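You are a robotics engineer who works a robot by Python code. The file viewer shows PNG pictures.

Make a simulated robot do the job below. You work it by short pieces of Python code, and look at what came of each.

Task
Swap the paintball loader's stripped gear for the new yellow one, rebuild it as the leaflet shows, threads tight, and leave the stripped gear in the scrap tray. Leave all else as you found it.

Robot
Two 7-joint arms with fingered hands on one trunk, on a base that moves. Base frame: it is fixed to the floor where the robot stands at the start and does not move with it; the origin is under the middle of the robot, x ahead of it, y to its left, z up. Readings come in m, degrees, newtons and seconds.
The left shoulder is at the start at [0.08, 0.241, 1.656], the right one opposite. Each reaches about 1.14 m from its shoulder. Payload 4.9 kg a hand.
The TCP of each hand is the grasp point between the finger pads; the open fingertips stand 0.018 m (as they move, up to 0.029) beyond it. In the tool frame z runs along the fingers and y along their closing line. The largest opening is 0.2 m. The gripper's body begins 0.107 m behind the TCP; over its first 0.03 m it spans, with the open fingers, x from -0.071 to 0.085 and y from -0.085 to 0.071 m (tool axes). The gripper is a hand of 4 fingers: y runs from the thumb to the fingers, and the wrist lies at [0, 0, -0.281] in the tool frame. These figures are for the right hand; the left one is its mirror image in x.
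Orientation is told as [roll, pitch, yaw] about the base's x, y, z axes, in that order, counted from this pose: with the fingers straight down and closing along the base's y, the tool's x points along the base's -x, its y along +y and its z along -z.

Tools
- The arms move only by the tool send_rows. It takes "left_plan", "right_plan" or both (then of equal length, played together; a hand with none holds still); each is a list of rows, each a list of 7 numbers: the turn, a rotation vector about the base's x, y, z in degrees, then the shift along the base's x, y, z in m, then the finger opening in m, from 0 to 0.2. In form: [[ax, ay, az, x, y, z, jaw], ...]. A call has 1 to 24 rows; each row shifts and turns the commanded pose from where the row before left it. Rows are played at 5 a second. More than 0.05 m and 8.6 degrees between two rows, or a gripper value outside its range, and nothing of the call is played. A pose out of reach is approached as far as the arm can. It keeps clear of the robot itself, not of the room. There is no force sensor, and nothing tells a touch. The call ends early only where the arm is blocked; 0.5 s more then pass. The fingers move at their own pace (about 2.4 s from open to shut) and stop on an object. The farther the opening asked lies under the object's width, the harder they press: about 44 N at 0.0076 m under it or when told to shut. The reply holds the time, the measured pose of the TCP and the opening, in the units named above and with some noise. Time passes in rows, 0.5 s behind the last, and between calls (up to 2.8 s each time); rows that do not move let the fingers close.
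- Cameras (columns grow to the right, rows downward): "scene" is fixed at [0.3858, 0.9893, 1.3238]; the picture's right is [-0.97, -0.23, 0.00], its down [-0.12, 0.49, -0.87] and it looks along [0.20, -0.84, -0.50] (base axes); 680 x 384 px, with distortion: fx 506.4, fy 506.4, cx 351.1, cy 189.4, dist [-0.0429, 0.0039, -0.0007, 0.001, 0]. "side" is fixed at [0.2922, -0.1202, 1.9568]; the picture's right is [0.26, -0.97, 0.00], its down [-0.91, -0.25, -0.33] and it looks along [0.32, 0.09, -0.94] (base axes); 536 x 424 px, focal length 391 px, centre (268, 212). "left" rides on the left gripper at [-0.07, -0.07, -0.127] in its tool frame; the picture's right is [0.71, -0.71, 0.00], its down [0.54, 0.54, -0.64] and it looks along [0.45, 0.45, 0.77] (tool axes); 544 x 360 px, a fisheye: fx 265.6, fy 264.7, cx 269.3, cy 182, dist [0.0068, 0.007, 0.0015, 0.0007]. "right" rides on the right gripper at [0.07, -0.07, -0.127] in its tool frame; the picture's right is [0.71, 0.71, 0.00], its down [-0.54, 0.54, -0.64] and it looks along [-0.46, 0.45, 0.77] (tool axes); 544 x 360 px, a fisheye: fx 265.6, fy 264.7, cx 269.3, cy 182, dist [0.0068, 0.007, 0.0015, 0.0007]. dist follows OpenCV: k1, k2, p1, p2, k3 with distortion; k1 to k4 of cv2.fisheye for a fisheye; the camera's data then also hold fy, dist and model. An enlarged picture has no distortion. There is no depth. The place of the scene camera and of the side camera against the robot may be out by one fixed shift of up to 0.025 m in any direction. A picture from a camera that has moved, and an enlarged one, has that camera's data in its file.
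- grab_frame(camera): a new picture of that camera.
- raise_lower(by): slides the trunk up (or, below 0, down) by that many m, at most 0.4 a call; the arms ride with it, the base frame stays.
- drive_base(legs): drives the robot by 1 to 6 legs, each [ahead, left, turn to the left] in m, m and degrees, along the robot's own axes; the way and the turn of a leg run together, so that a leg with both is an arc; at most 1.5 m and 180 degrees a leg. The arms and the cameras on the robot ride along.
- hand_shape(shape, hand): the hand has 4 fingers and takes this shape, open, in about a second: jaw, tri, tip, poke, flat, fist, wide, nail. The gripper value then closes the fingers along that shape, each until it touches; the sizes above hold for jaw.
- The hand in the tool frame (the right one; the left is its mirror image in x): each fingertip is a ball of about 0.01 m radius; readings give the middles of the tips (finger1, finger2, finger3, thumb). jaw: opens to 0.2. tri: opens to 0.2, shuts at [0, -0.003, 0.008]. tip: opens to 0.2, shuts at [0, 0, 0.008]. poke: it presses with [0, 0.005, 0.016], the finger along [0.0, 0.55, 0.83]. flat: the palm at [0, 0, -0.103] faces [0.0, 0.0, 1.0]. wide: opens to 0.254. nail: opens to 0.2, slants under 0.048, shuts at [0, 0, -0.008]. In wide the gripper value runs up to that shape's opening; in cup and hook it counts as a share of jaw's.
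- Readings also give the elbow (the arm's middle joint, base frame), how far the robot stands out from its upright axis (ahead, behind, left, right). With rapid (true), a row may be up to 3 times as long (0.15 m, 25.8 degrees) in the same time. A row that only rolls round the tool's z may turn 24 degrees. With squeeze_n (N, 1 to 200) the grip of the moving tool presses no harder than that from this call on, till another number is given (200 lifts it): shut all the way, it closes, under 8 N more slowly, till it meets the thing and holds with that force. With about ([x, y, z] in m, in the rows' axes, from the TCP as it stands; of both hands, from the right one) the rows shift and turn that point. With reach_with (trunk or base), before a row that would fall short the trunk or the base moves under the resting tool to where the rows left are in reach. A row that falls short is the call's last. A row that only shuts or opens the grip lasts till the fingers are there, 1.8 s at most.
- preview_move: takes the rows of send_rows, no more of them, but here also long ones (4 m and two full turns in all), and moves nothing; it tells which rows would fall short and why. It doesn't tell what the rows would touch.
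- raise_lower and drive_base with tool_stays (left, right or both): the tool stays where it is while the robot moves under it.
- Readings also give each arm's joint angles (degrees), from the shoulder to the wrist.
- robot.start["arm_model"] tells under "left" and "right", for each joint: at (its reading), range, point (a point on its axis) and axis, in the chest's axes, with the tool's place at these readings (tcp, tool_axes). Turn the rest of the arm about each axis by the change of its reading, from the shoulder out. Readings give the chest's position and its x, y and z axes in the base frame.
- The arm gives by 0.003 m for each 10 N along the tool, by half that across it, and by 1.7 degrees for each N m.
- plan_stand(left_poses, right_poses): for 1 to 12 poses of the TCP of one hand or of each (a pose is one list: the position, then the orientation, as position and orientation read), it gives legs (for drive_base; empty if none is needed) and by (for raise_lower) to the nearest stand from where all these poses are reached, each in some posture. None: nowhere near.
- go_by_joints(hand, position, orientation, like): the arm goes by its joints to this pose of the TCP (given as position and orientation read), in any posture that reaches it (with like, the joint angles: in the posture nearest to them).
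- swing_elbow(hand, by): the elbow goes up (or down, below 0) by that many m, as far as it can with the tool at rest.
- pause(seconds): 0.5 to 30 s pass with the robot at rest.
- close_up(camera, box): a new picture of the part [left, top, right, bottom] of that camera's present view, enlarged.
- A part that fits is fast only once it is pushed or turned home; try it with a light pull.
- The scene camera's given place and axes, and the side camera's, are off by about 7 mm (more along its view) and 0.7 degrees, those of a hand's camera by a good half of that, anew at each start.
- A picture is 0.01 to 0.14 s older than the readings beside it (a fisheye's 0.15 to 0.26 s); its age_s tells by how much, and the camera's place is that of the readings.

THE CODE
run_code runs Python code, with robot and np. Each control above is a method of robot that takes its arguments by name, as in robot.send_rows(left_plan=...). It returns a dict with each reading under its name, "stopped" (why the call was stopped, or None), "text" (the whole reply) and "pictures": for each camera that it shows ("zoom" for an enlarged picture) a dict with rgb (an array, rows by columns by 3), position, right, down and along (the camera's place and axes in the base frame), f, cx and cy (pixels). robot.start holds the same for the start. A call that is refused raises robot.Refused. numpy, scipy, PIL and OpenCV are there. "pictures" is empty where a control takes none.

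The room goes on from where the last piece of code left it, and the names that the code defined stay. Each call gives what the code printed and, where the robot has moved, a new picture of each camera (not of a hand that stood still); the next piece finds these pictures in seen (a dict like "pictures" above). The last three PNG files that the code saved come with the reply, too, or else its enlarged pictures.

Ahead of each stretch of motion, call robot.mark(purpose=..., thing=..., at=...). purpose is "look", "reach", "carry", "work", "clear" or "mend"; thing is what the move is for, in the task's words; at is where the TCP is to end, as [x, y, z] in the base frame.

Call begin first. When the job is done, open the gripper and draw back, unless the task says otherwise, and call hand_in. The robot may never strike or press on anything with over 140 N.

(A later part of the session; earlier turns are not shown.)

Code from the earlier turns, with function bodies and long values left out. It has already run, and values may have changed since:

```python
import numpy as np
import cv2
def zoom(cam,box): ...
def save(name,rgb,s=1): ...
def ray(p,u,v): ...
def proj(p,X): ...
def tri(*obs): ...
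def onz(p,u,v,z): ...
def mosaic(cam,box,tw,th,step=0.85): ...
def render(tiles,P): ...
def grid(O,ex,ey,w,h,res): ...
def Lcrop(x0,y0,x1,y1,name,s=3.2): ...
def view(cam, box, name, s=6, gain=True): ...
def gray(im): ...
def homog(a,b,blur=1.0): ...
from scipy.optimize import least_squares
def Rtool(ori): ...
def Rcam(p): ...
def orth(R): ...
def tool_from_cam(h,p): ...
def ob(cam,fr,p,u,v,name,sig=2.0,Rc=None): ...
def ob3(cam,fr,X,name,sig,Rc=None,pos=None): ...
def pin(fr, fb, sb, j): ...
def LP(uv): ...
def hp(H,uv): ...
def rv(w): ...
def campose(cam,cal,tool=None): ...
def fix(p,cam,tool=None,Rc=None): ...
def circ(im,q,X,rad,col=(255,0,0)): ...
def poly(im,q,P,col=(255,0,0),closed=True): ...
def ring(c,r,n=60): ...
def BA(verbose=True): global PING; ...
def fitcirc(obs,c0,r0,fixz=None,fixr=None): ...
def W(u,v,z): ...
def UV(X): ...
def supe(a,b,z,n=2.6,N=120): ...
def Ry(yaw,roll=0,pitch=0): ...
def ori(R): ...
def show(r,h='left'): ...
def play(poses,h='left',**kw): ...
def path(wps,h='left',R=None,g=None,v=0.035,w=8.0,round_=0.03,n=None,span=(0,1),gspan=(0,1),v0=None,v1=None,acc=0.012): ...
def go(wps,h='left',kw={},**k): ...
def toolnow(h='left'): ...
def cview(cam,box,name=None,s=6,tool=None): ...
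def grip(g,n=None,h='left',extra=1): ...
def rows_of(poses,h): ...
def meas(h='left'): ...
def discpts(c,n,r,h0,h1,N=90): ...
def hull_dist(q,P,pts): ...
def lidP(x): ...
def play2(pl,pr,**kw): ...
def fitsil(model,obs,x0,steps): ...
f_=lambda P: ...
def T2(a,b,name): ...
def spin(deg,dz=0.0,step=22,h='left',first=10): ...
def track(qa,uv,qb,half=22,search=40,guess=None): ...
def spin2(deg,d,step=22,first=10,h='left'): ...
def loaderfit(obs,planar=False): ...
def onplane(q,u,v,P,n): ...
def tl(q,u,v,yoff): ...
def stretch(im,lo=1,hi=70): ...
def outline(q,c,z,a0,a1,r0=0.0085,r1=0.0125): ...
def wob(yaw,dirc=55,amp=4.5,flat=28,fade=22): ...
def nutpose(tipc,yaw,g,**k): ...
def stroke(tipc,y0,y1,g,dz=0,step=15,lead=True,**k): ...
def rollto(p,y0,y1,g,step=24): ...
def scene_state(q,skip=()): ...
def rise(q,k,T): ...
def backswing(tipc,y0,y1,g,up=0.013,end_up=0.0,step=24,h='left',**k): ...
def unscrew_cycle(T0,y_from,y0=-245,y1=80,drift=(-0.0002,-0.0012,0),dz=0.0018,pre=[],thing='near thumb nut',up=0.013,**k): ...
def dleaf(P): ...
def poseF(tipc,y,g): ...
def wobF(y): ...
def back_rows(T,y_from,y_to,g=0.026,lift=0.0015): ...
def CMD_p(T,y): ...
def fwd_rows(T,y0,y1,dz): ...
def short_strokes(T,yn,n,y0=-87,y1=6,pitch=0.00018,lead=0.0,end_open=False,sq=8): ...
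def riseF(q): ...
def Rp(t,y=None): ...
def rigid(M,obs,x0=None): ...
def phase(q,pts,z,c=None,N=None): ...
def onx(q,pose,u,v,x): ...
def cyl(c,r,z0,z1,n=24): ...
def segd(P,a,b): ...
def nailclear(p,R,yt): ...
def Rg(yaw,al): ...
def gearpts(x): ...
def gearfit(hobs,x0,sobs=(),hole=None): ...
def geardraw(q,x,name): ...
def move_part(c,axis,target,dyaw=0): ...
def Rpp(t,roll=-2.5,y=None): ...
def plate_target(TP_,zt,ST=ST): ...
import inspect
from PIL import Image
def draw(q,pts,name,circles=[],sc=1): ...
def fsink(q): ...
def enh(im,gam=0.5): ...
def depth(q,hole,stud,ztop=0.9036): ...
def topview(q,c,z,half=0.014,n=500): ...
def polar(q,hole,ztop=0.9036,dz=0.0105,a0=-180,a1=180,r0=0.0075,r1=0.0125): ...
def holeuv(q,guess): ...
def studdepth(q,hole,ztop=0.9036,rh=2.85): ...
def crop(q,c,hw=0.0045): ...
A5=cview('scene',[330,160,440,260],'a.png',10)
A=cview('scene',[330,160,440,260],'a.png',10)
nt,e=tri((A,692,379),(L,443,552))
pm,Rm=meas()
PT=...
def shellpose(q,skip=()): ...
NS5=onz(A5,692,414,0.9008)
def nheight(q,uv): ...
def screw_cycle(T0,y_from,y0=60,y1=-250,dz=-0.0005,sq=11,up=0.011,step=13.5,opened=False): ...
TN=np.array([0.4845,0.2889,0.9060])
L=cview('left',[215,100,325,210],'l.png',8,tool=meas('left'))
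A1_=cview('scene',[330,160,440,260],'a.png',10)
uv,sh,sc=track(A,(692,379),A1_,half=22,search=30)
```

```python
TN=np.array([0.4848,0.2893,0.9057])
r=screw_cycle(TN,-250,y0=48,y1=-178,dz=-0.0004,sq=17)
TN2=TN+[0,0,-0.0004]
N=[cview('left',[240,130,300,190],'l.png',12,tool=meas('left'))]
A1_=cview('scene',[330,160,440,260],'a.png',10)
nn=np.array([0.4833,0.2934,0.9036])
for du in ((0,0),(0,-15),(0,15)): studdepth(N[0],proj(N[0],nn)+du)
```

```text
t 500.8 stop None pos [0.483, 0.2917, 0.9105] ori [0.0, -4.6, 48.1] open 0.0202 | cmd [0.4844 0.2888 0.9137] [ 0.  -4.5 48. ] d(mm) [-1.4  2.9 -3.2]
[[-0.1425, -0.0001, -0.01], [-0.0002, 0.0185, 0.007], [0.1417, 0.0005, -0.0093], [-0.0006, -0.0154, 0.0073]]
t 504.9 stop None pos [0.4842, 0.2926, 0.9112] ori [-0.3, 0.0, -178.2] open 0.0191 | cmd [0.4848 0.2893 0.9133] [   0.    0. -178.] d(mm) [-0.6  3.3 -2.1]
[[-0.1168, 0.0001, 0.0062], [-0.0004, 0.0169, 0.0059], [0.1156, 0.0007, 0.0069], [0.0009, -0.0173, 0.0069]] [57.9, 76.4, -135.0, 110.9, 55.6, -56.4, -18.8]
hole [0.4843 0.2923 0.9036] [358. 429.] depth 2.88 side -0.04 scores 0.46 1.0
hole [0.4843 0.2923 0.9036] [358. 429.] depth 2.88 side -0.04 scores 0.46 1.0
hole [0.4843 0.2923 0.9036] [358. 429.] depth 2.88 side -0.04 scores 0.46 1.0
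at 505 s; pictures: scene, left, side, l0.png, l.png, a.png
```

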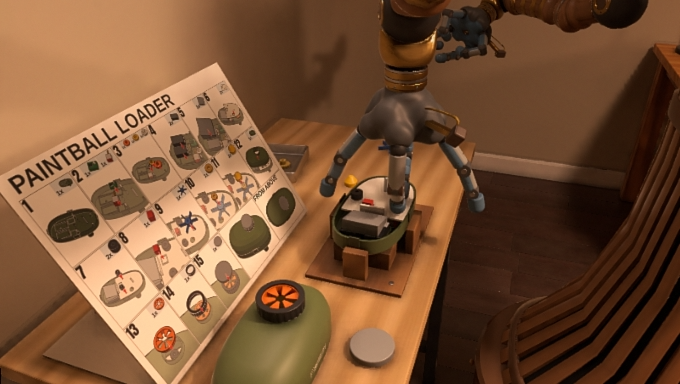

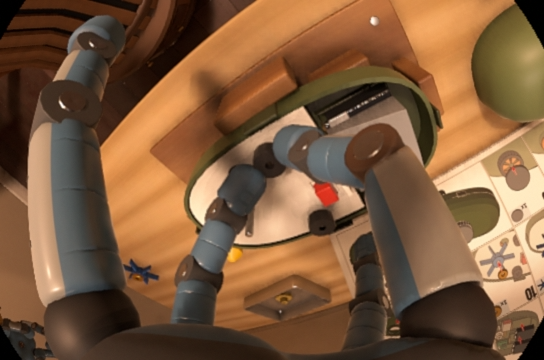

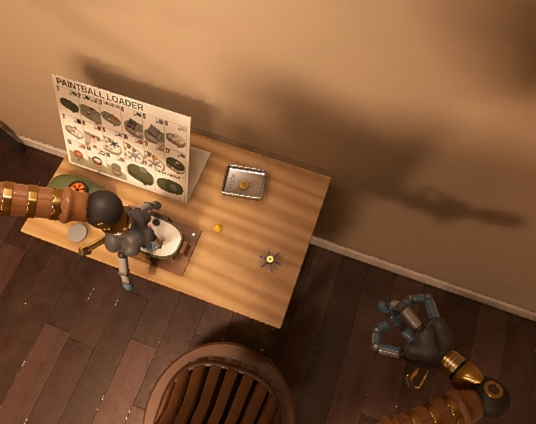

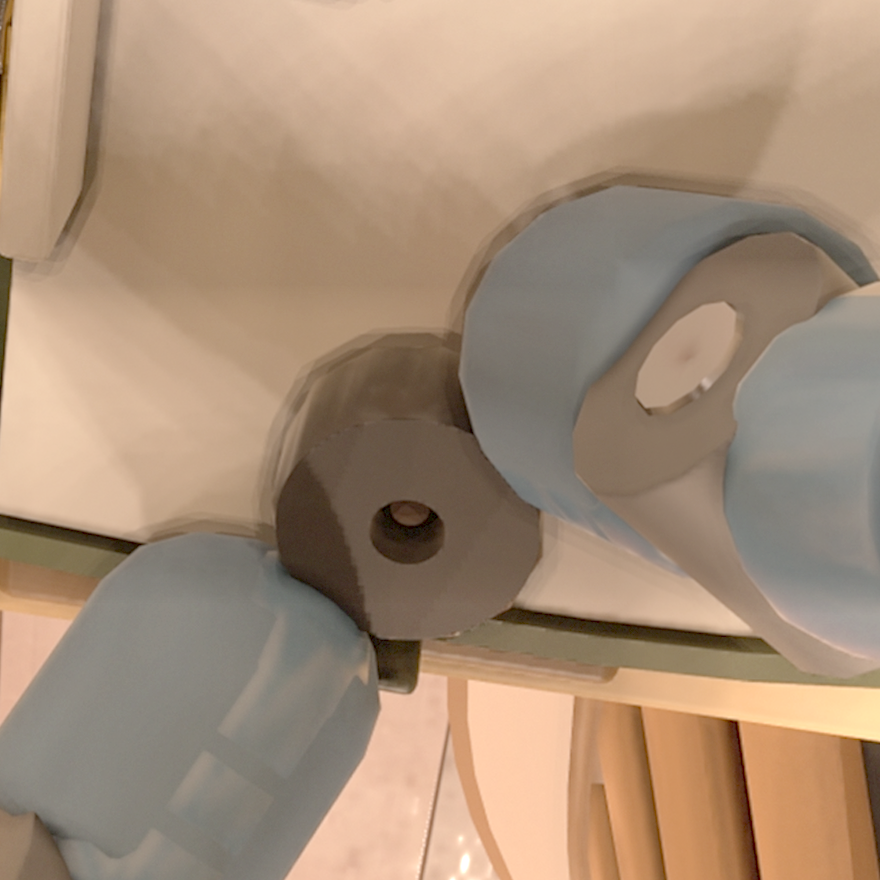

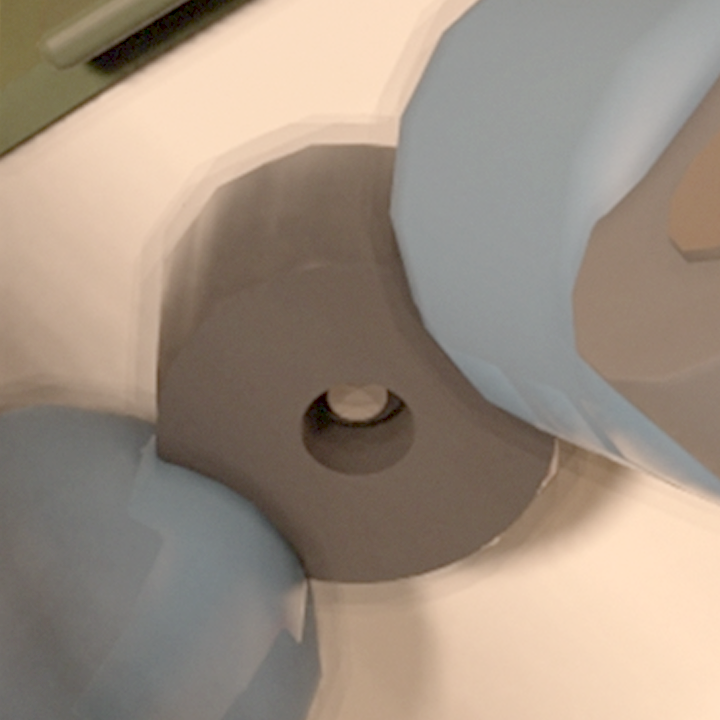

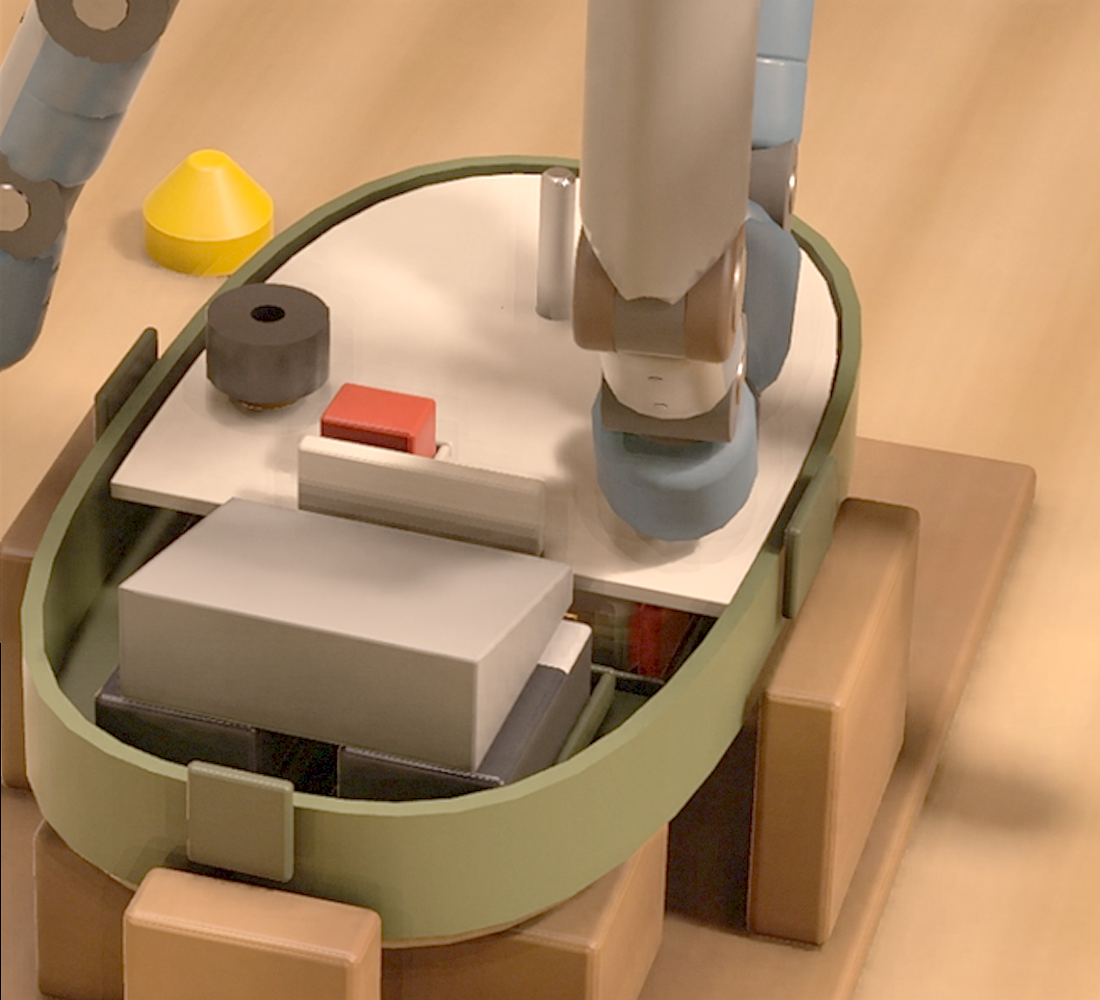

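```python
yy=-178; cs=[studdepth(N[0],(358,429))[0]]; uvp=(358,429)
for i in range(3):
    r=play([nutpose(TN2,yy-d,0.0) for d in (10,20)],'left'); yy-=20; print(r['left_fingertips'])
    N.append(cview('left',[240,130,300,190],None,12,tool=meas('left')))
    c_,d_=studdepth(N[-1],uvp); uvp=proj(N[-1],c_); cs.append(c_)
ims=[polar(q_,proj(q_,c_),a0=30,a1=270) for q_,c_ in zip(N,cs)]
Image.fromarray(cv2.resize(np.vstack(ims),None,fx=1.4,fy=1.2)).save('b.png')
Image.fromarray(np.vstack([np.hstack([enh(q_['rgb'],0.6)[60:660,100:660] for q_ in N[i:i+2]]) for i in(0,2)])).save('l.png')
```

```text
hole [0.4843 0.2923 0.9036] [358. 429.] depth 2.88 side -0.04 scores 0.46 1.0
t 505.7 stop None pos [0.4842, 0.2924, 0.9113] ori [-0.3, -0.2, 162.0] open 0.0191 | cmd [0.4848 0.2893 0.9133] [  0.   0. 162.] d(mm) [-0.6  3.1 -2. ]
[[-0.1168, 0.0001, 0.0062], [0.0001, 0.0168, 0.0056], [0.1156, 0.0007, 0.0069], [0.0009, -0.0173, 0.0069]]
hole [0.4841 0.292  0.9036] [356. 429.] depth 2.87 side 0.0 scores 0.43 1.15
t 506.5 stop None pos [0.4842, 0.2927, 0.9113] ori [-0.1, -0.2, 142.1] open 0.019 | cmd [0.4848 0.2893 0.9133] [  0.   0. 142.] d(mm) [-0.6  3.4 -2. ]
[[-0.1158, 0.0, 0.0069], [0.0006, 0.0172, 0.0069], [0.1156, 0.0007, 0.0069], [0.0, -0.0157, 0.0066]]
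hole [0.484  0.2918 0.9036] [356. 436.] depth 2.85 side 0.0 scores 0.56 0.84
t 507.6 stop None pos [0.4841, 0.2939, 0.9115] ori [-0.2, -0.1, 121.9] open 0.0184 | cmd [0.4848 0.2893 0.9133] [  0.   0. 122.] d(mm) [-0.7  4.6 -1.8]
[[-0.1158, 0.0, 0.0069], [0.0005, 0.0166, 0.0067], [0.1156, 0.0007, 0.0069], [0.0, -0.0157, 0.0066]]
hole [0.4837 0.2931 0.9036] [357. 435.] depth 2.82 side -0.0 scores 0.61 0.94
at 508 s; pictures: scene, left, side, b.png, l.png
```

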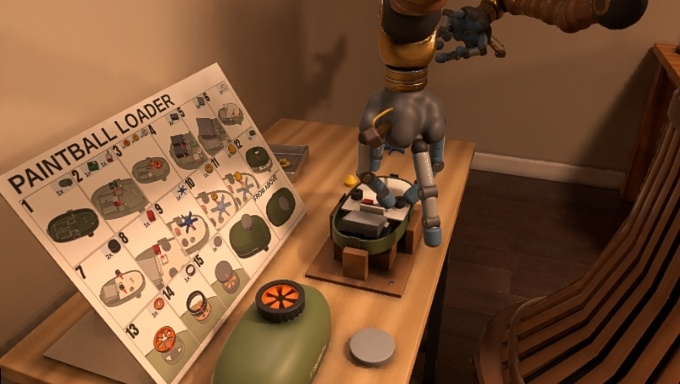

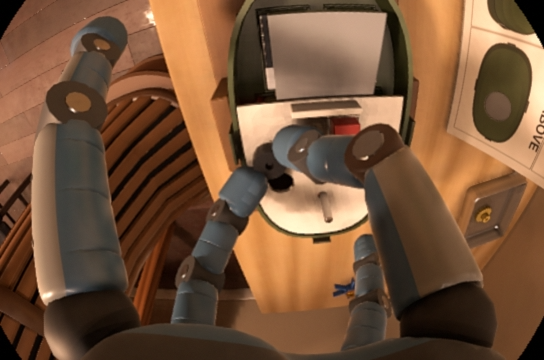

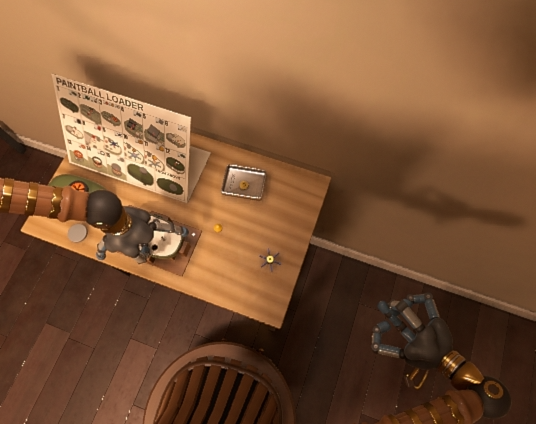

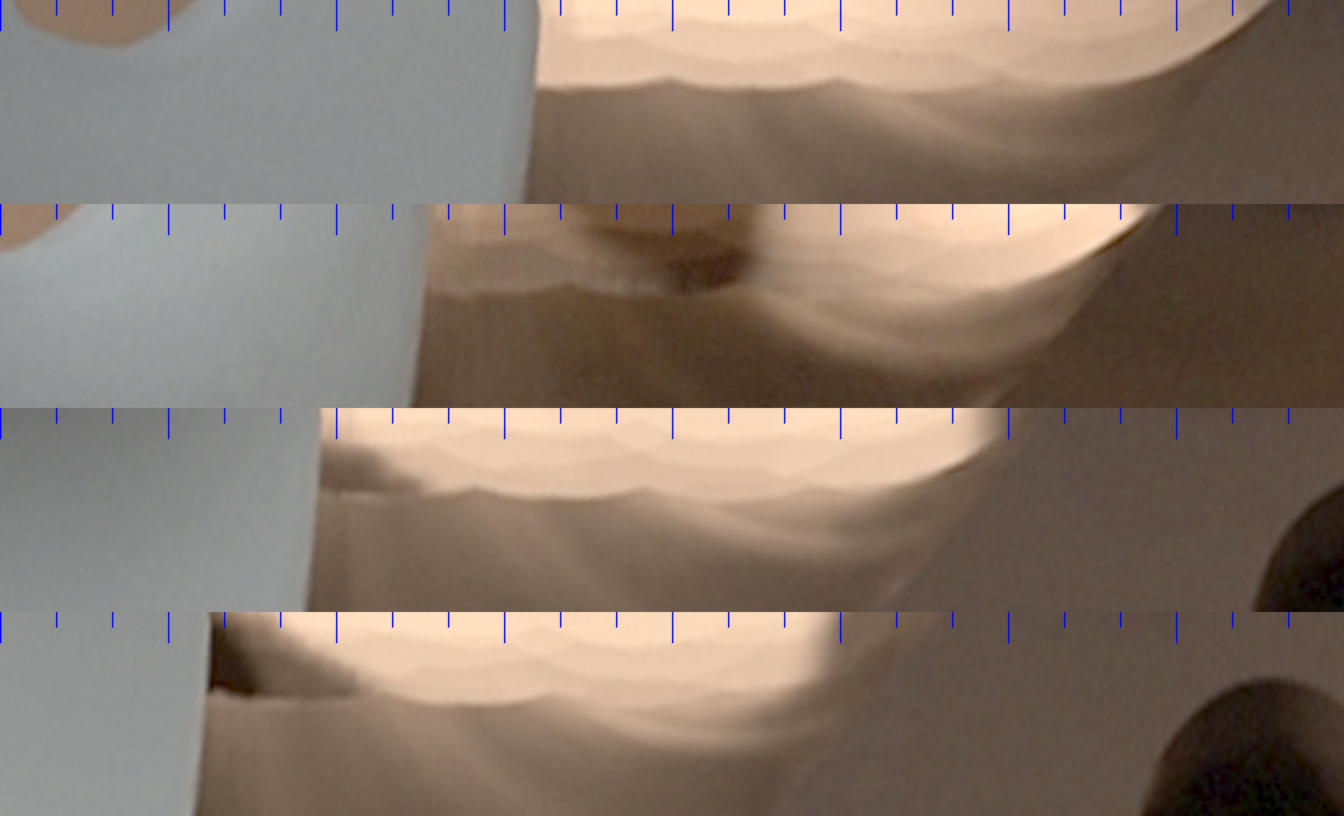

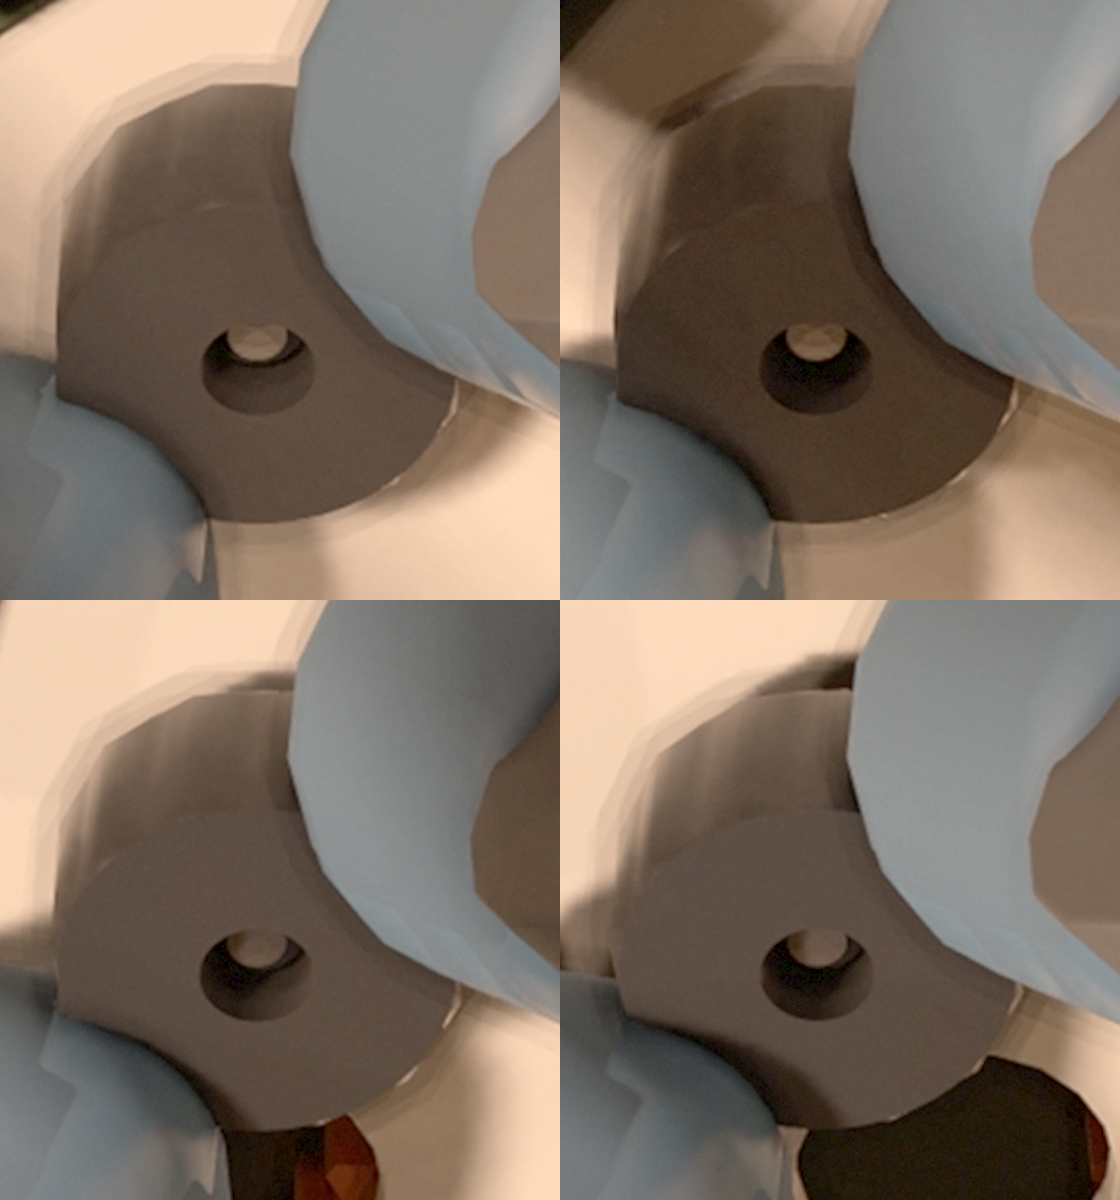

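```python
N=N[-1:]; cs=cs[-1:]
for i in range(3):
    r=play([nutpose(TN2,yy-d,0.0) for d in (7.5,15)],'left'); yy-=15; print(r['left_fingertips'])
    N.append(cview('left',[240,130,300,190],None,12,tool=meas('left')))
    c_,d_=studdepth(N[-1],uvp); uvp=proj(N[-1],c_); cs.append(c_)
    if r['left_fingertips'][1][0]>0.005 or r['left_fingertips'][1][0]<-0.004: break
ims=[polar(q_,proj(q_,c_),a0=-30,a1=210) for q_,c_ in zip(N,cs)]
Image.fromarray(cv2.resize(np.vstack(ims),None,fx=1.4,fy=1.2)).save('b.png')
Image.fromarray(np.hstack([enh(q_['rgb'],0.6)[60:660,100:660] for q_ in N[1:]])).save('l.png')
A1_=cview('scene',[330,160,440,260],'a.png',10)
```

```text
t 508.5 stop None pos [0.4857, 0.293, 0.9108] ori [0.0, -0.2, 107.2] open 0.0189 | cmd [0.4848 0.2893 0.9133] [  0.   0. 107.] d(mm) [ 0.9  3.7 -2.5]
[[-0.1158, 0.0, 0.0069], [0.0005, 0.0166, 0.0067], [0.1156, 0.0007, 0.0069], [0.0, -0.0157, 0.0066]]
hole [0.485  0.2932 0.9036] [347. 430.] depth 2.79 side 0.02 scores 0.66 1.04
t 509.4 stop None pos [0.484, 0.2901, 0.9126] ori [-0.2, -2.3, 92.0] open 0.0192 | cmd [0.4848 0.2889 0.9133] [ 0.  -2.7 92. ] d(mm) [-0.8  1.2 -0.7]
[[-0.1158, 0.0, 0.0069], [-0.0014, 0.0171, 0.0067], [0.1156, 0.0007, 0.0069], [0.0, -0.0138, 0.0059]]
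hole [0.4784 0.2901 0.9036] [286. 471.] depth 3.53 side 1.34 scores 0.29 0.19
t 510.3 stop None pos [0.4838, 0.2899, 0.9126] ori [0.0, -4.4, 76.9] open 0.0195 | cmd [0.4847 0.2887 0.9133] [ 0.  -4.5 77. ] d(mm) [-0.9  1.2 -0.7]
[[-0.1158, 0.0, 0.0069], [0.0012, 0.0177, 0.006], [0.1156, 0.0007, 0.0069], [0.0, -0.0138, 0.0059]]
hole [0.4786 0.2917 0.9036] [287. 469.] depth 1.15 side 0.46 scores 0.07 0.03
at 510 s; pictures: scene, left, side, b.png, l.png, a.png
```

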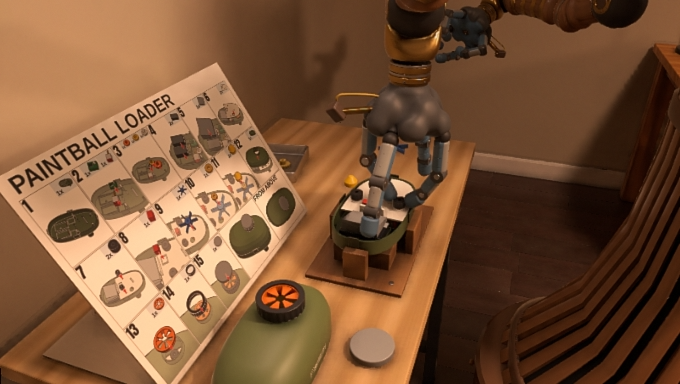

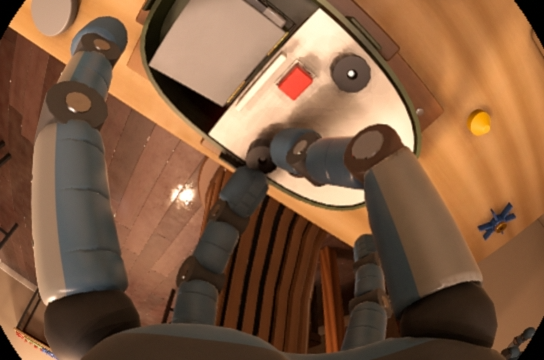

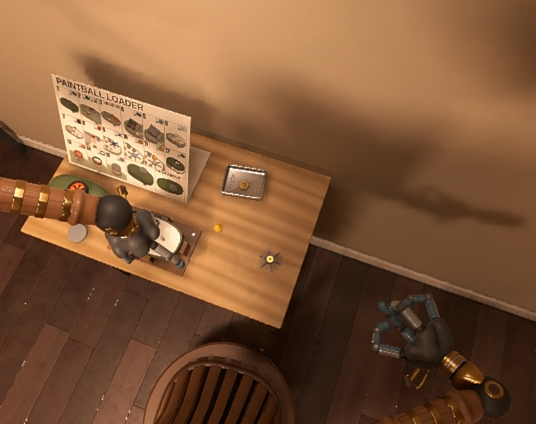

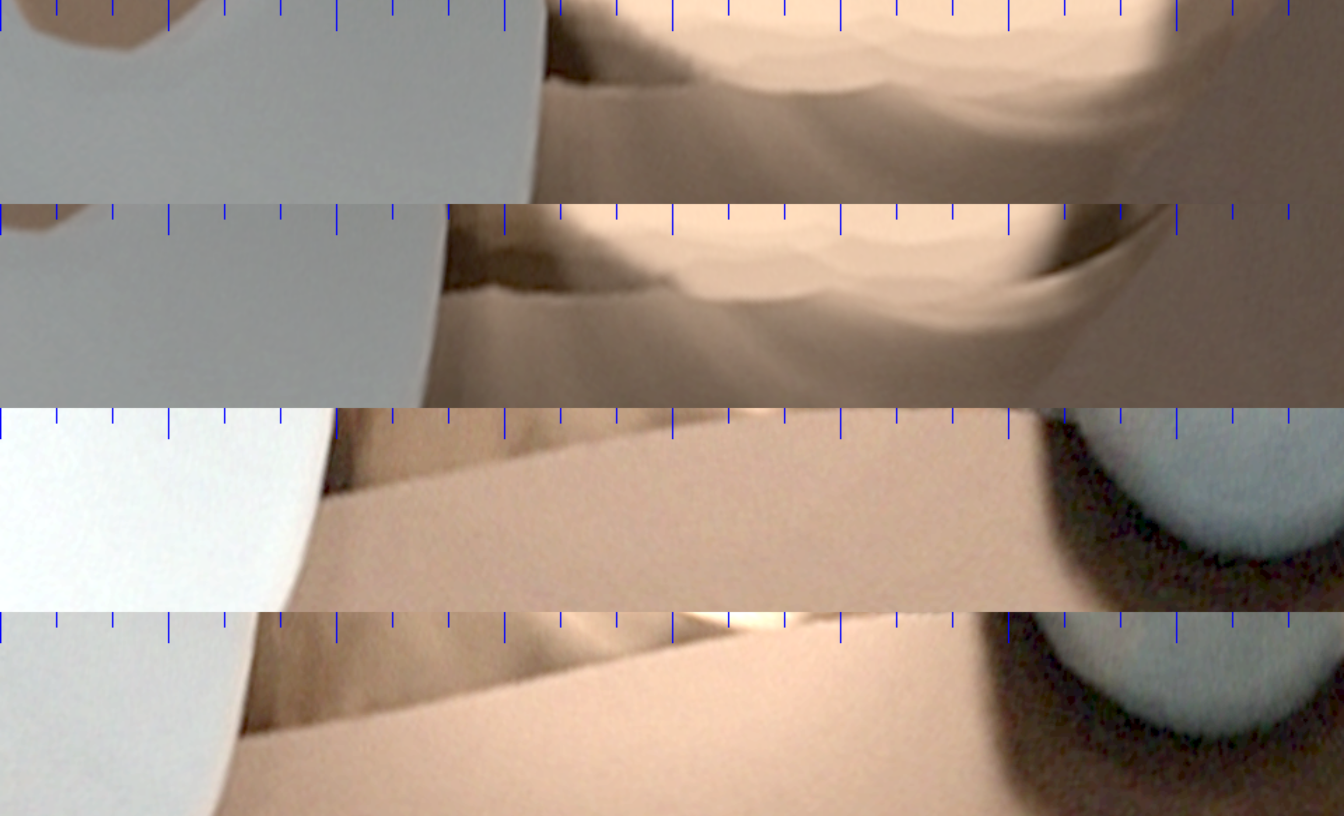

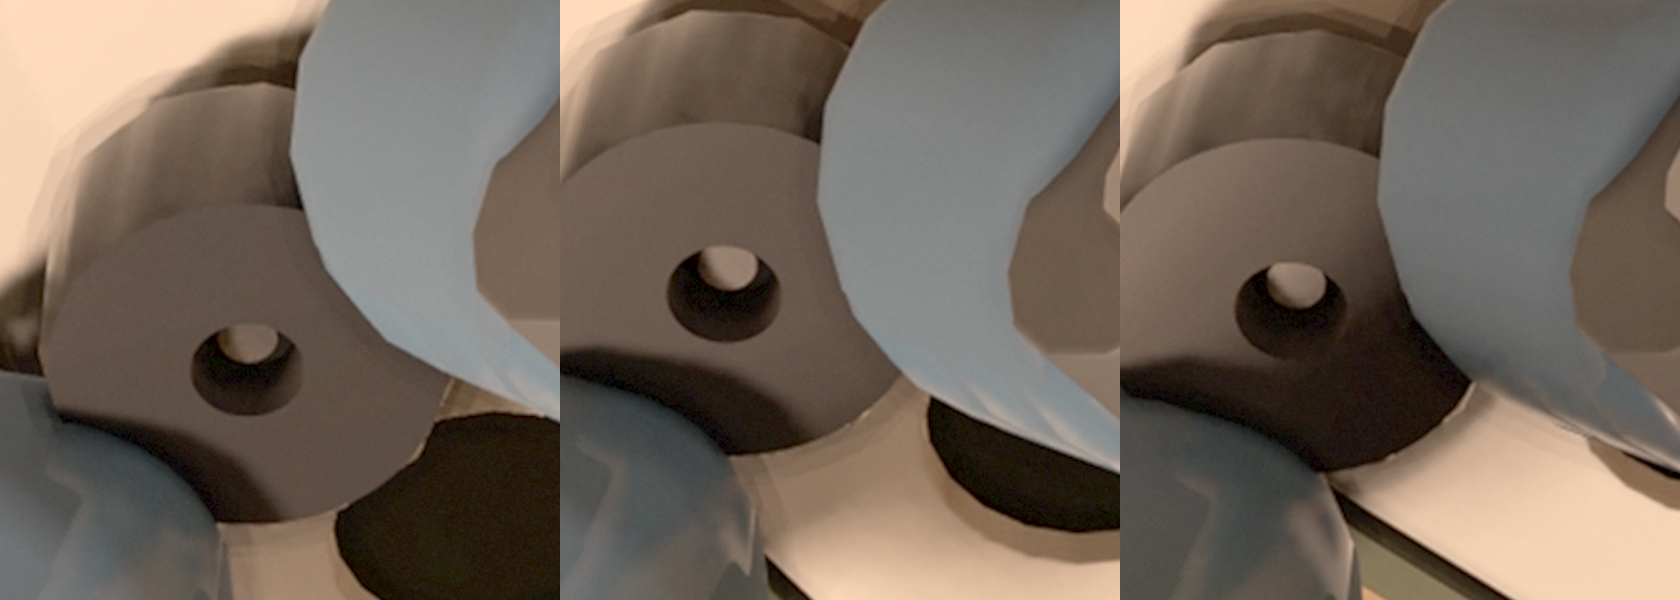

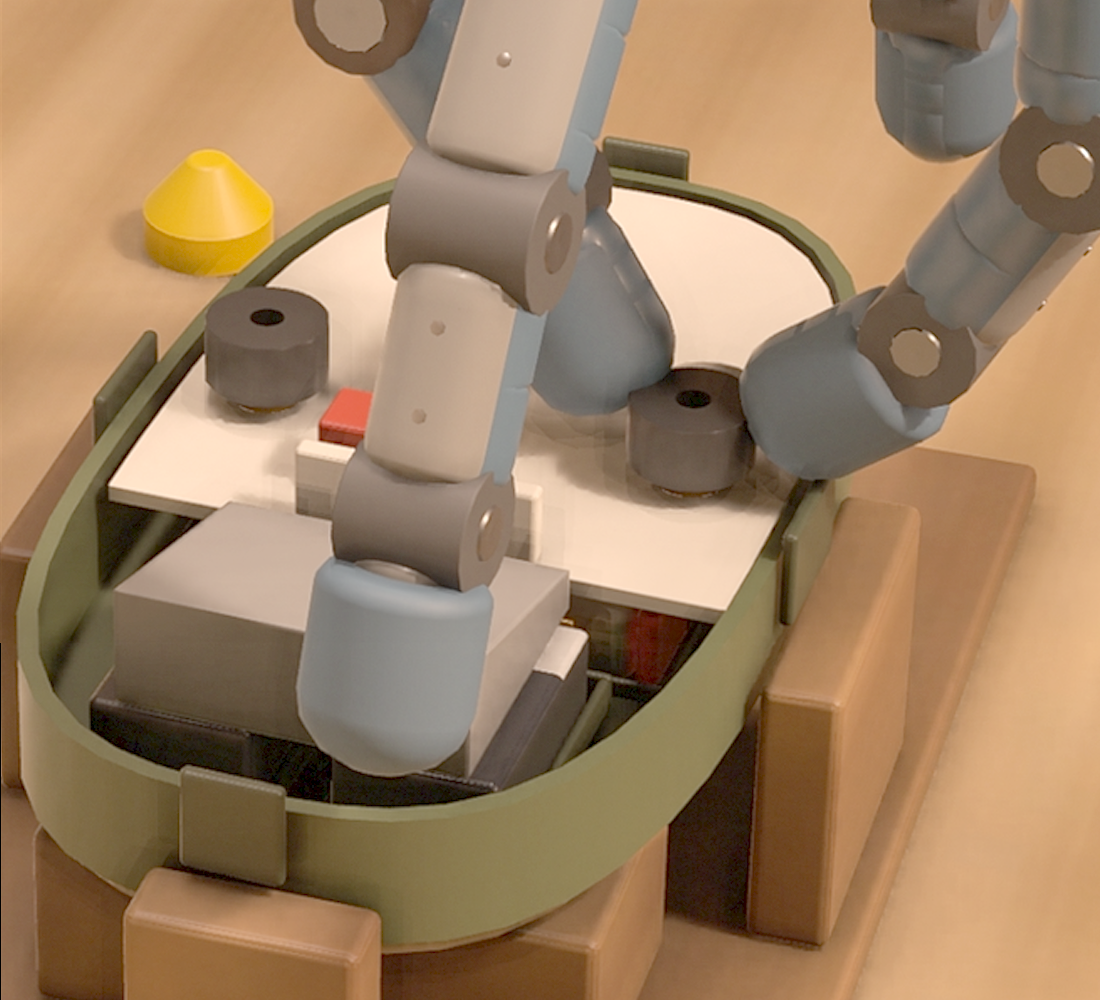

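```python
hs=[(357,435),(347,430),(264,353),(272,371)]
cs=[studdepth(q_,h_)[0] for q_,h_ in zip(N,hs)]
ims=[polar(q_,proj(q_,c_),a0=-30,a1=210) for q_,c_ in zip(N,cs)]
Image.fromarray(cv2.resize(np.vstack(ims),None,fx=1.4,fy=1.2)).save('b.png')
```

```text
hole [0.4837 0.2931 0.9036] [357. 435.] depth 2.82 side -0.0 scores 0.61 0.94
hole [0.485  0.2932 0.9036] [347. 430.] depth 2.8 side 0.01 scores 0.66 1.04
hole [0.4825 0.296  0.9036] [264. 355.] depth 2.85 side 0.05 scores 0.88 1.13
hole [0.4832 0.2955 0.9036] [271. 372.] depth 2.86 side 0.06 scores 0.59 1.04
at 510 s; pictures: b.png
```

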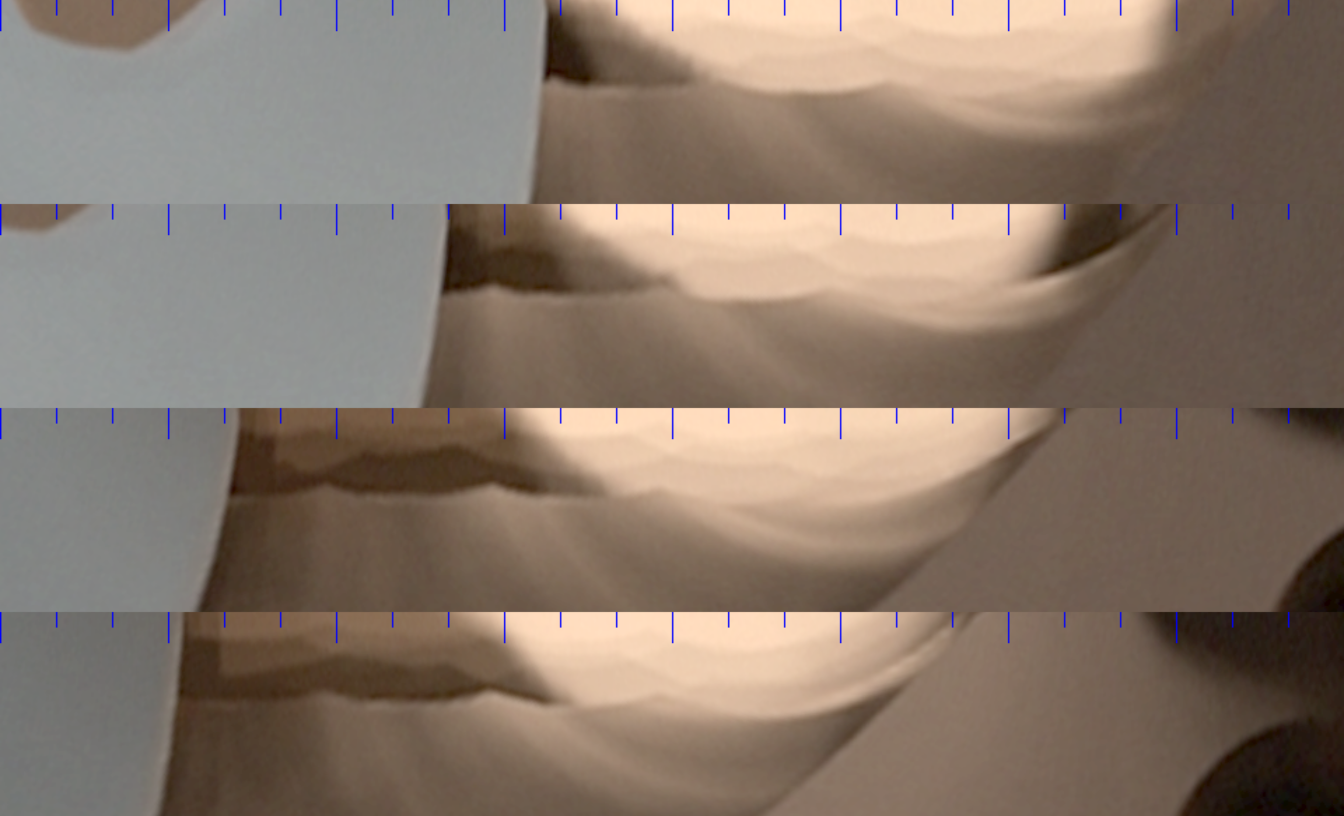

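```python
TN3=np.array([0.484,0.2917,0.9040])
r=play(backswing(TN3,yy,-172,0.027,up=0.009),'left',rapid=True); print(r['left_fingertips'])
Lq=cview('left',[240,130,300,190],'l.png',12,tool=meas('left'))
c_,d_=studdepth(Lq,proj(Lq,[0.4832,0.2953,0.9036])); pm,Rm=meas(); print('in tool',Rm.T@(c_-pm),c_-pm)
A1_=cview('scene',[330,160,440,260],'a.png',10)
```

```text
t 513.2 stop None pos [0.4824, 0.2955, 0.9099] ori [0.0, 1.0, -171.9] open 0.0266 | cmd [0.4839 0.2917 0.912 ] [   0.     0.6 -172. ] d(mm) [-1.5  3.8 -2.1]
[[-0.1435, 0.0003, -0.0102], [-0.0007, 0.0227, 0.0085], [0.1458, 0.0013, -0.0135], [0.0002, -0.0224, 0.0078]]
hole [0.4834 0.2962 0.9036] [384. 444.] depth 2.69 side 0.0 scores 0.47 1.01
in tool [ 0.001  -0.0006  0.0063] [ 0.001   0.0007 -0.0063]
at 513 s; pictures: scene, left, side, l.png, a.png
```

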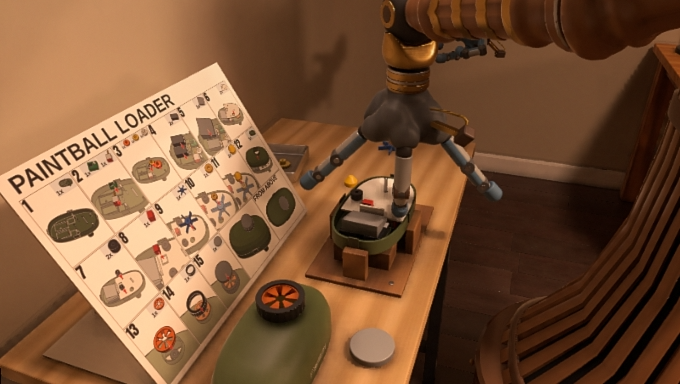

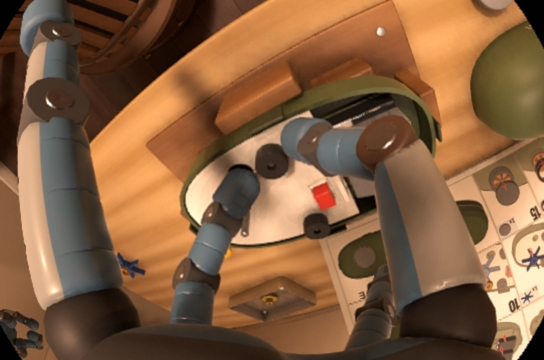

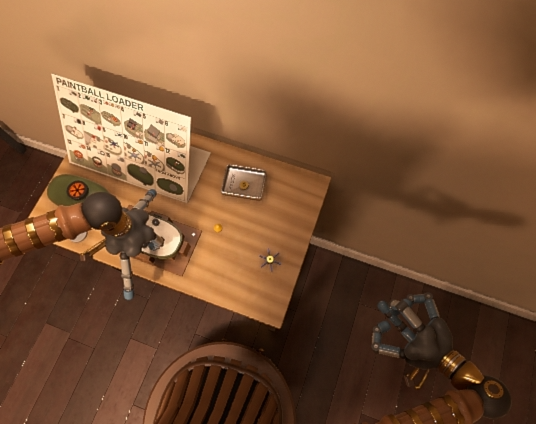

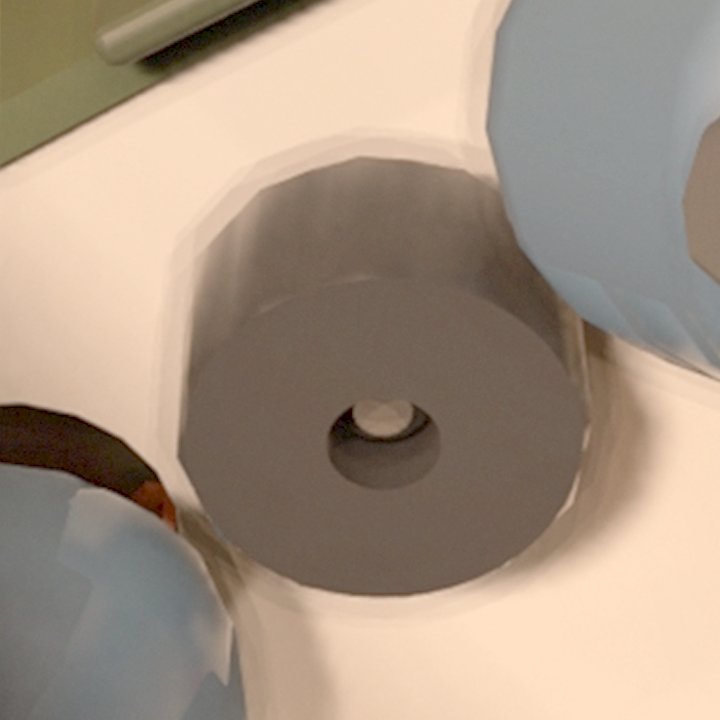

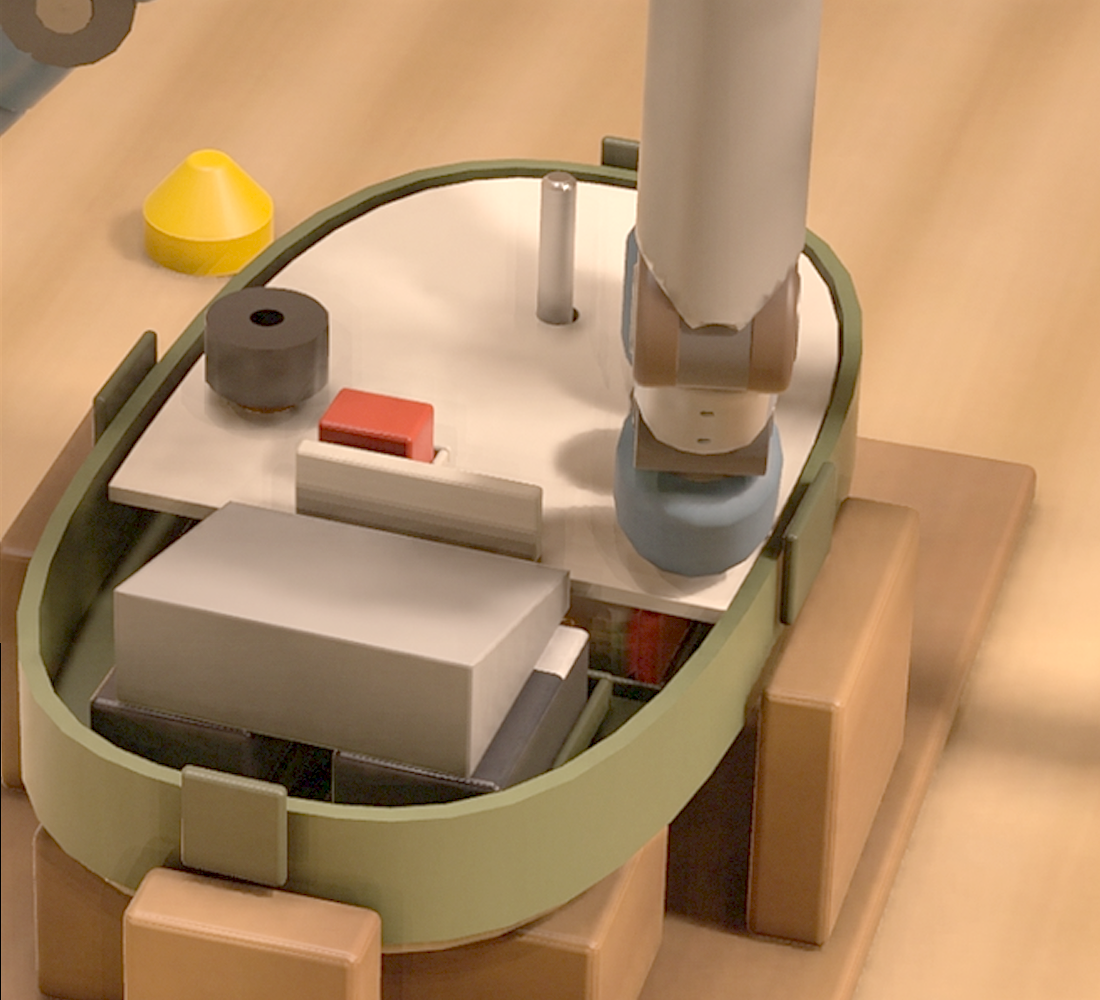

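```python
TN3=TN3+[0.0009,0.0004,-0.0007]; yy=-172
r=play([nutpose(TN3,yy,0.027),nutpose(TN3,yy,0.0)],'left',squeeze_n=20); print(r['left_fingertips'])
N=[cview('left',[240,130,300,190],None,12,tool=meas('left'))]; uvp=(372,440); c_,d_=studdepth(N[0],uvp); cs=[c_]; uvp=proj(N[0],c_)
for i in range(3):
    r=play([nutpose(TN3,yy-d,0.0) for d in (7,14)],'left'); yy-=14; print(r['left_fingertips'])
    N.append(cview('left',[240,130,300,190],None,12,tool=meas('left')))
    c_,d_=studdepth(N[-1],uvp); uvp=proj(N[-1],c_); cs.append(c_)
ims=[polar(q_,proj(q_,c_),a0=30,a1=270) for q_,c_ in zip(N,cs)]
Image.fromarray(cv2.resize(np.vstack(ims),None,fx=1.4,fy=1.2)).save('b.png')
Image.fromarray(np.vstack([np.hstack([enh(q_['rgb'],0.6)[60:660,100:660] for q_ in N[i:i+2]]) for i in(0,2)])).save('l.png')
A1_=cview('scene',[330,160,440,260],'a.png',10)
```

```text
t 515.4 stop None pos [0.4847, 0.2953, 0.9091] ori [-0.1, 0.9, -172.0] open 0.0181 | cmd [0.4848 0.2921 0.9113] [   0.     0.6 -172. ] d(mm) [-0.1  3.2 -2.2]
[[-0.1195, 0.0004, 0.0046], [-0.0008, 0.0168, 0.007], [0.1265, 0.0004, 0.0034], [0.0003, -0.0165, 0.0074]]
hole [0.4849 0.295  0.9036] [357. 454.] depth 2.78 side -0.0 scores 0.46 0.99
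t 516.3 stop None pos [0.4822, 0.2953, 0.9082] ori [0.1, 0.0, 174.2] open 0.018 | cmd [0.4849 0.2921 0.9113] [  0.   0. 174.] d(mm) [-2.7  3.2 -3.1]
[[-0.1154, -0.0002, 0.0063], [0.0035, 0.0173, 0.0071], [0.125, -0.0002, 0.0023], [-0.0001, -0.0162, 0.0066]]
hole [0.4837 0.2947 0.9036] [377. 482.] depth 2.83 side -0.04 scores 0.48 1.17
t 517.2 stop None pos [0.4832, 0.2972, 0.9091] ori [0.0, 0.0, 160.3] open 0.0171 | cmd [0.4849 0.2921 0.9113] [  0.   0. 160.] d(mm) [-1.7  5.1 -2.2]
[[-0.1146, 0.0, 0.0052], [0.0051, 0.0157, 0.0073], [0.125, -0.0002, 0.0023], [-0.0001, -0.0162, 0.0066]]
hole [0.485  0.2957 0.9036] [381. 484.] depth 2.85 side -0.05 scores 0.44 1.1
t 518.1 stop None pos [0.4835, 0.297, 0.9094] ori [-0.2, 0.1, 146.4] open 0.0176 | cmd [0.4849 0.2921 0.9113] [  0.   0. 146.] d(mm) [-1.4  4.9 -1.9]
[[-0.1146, 0.0, 0.0052], [0.0051, 0.0157, 0.0073], [0.1257, 0.0001, 0.0033], [-0.0004, -0.0163, 0.0071]]
hole [0.4845 0.2952 0.9036] [372. 477.] depth 2.82 side -0.01 scores 0.54 0.85
at 518 s; pictures: scene, left, side, b.png, l.png, a.png
```

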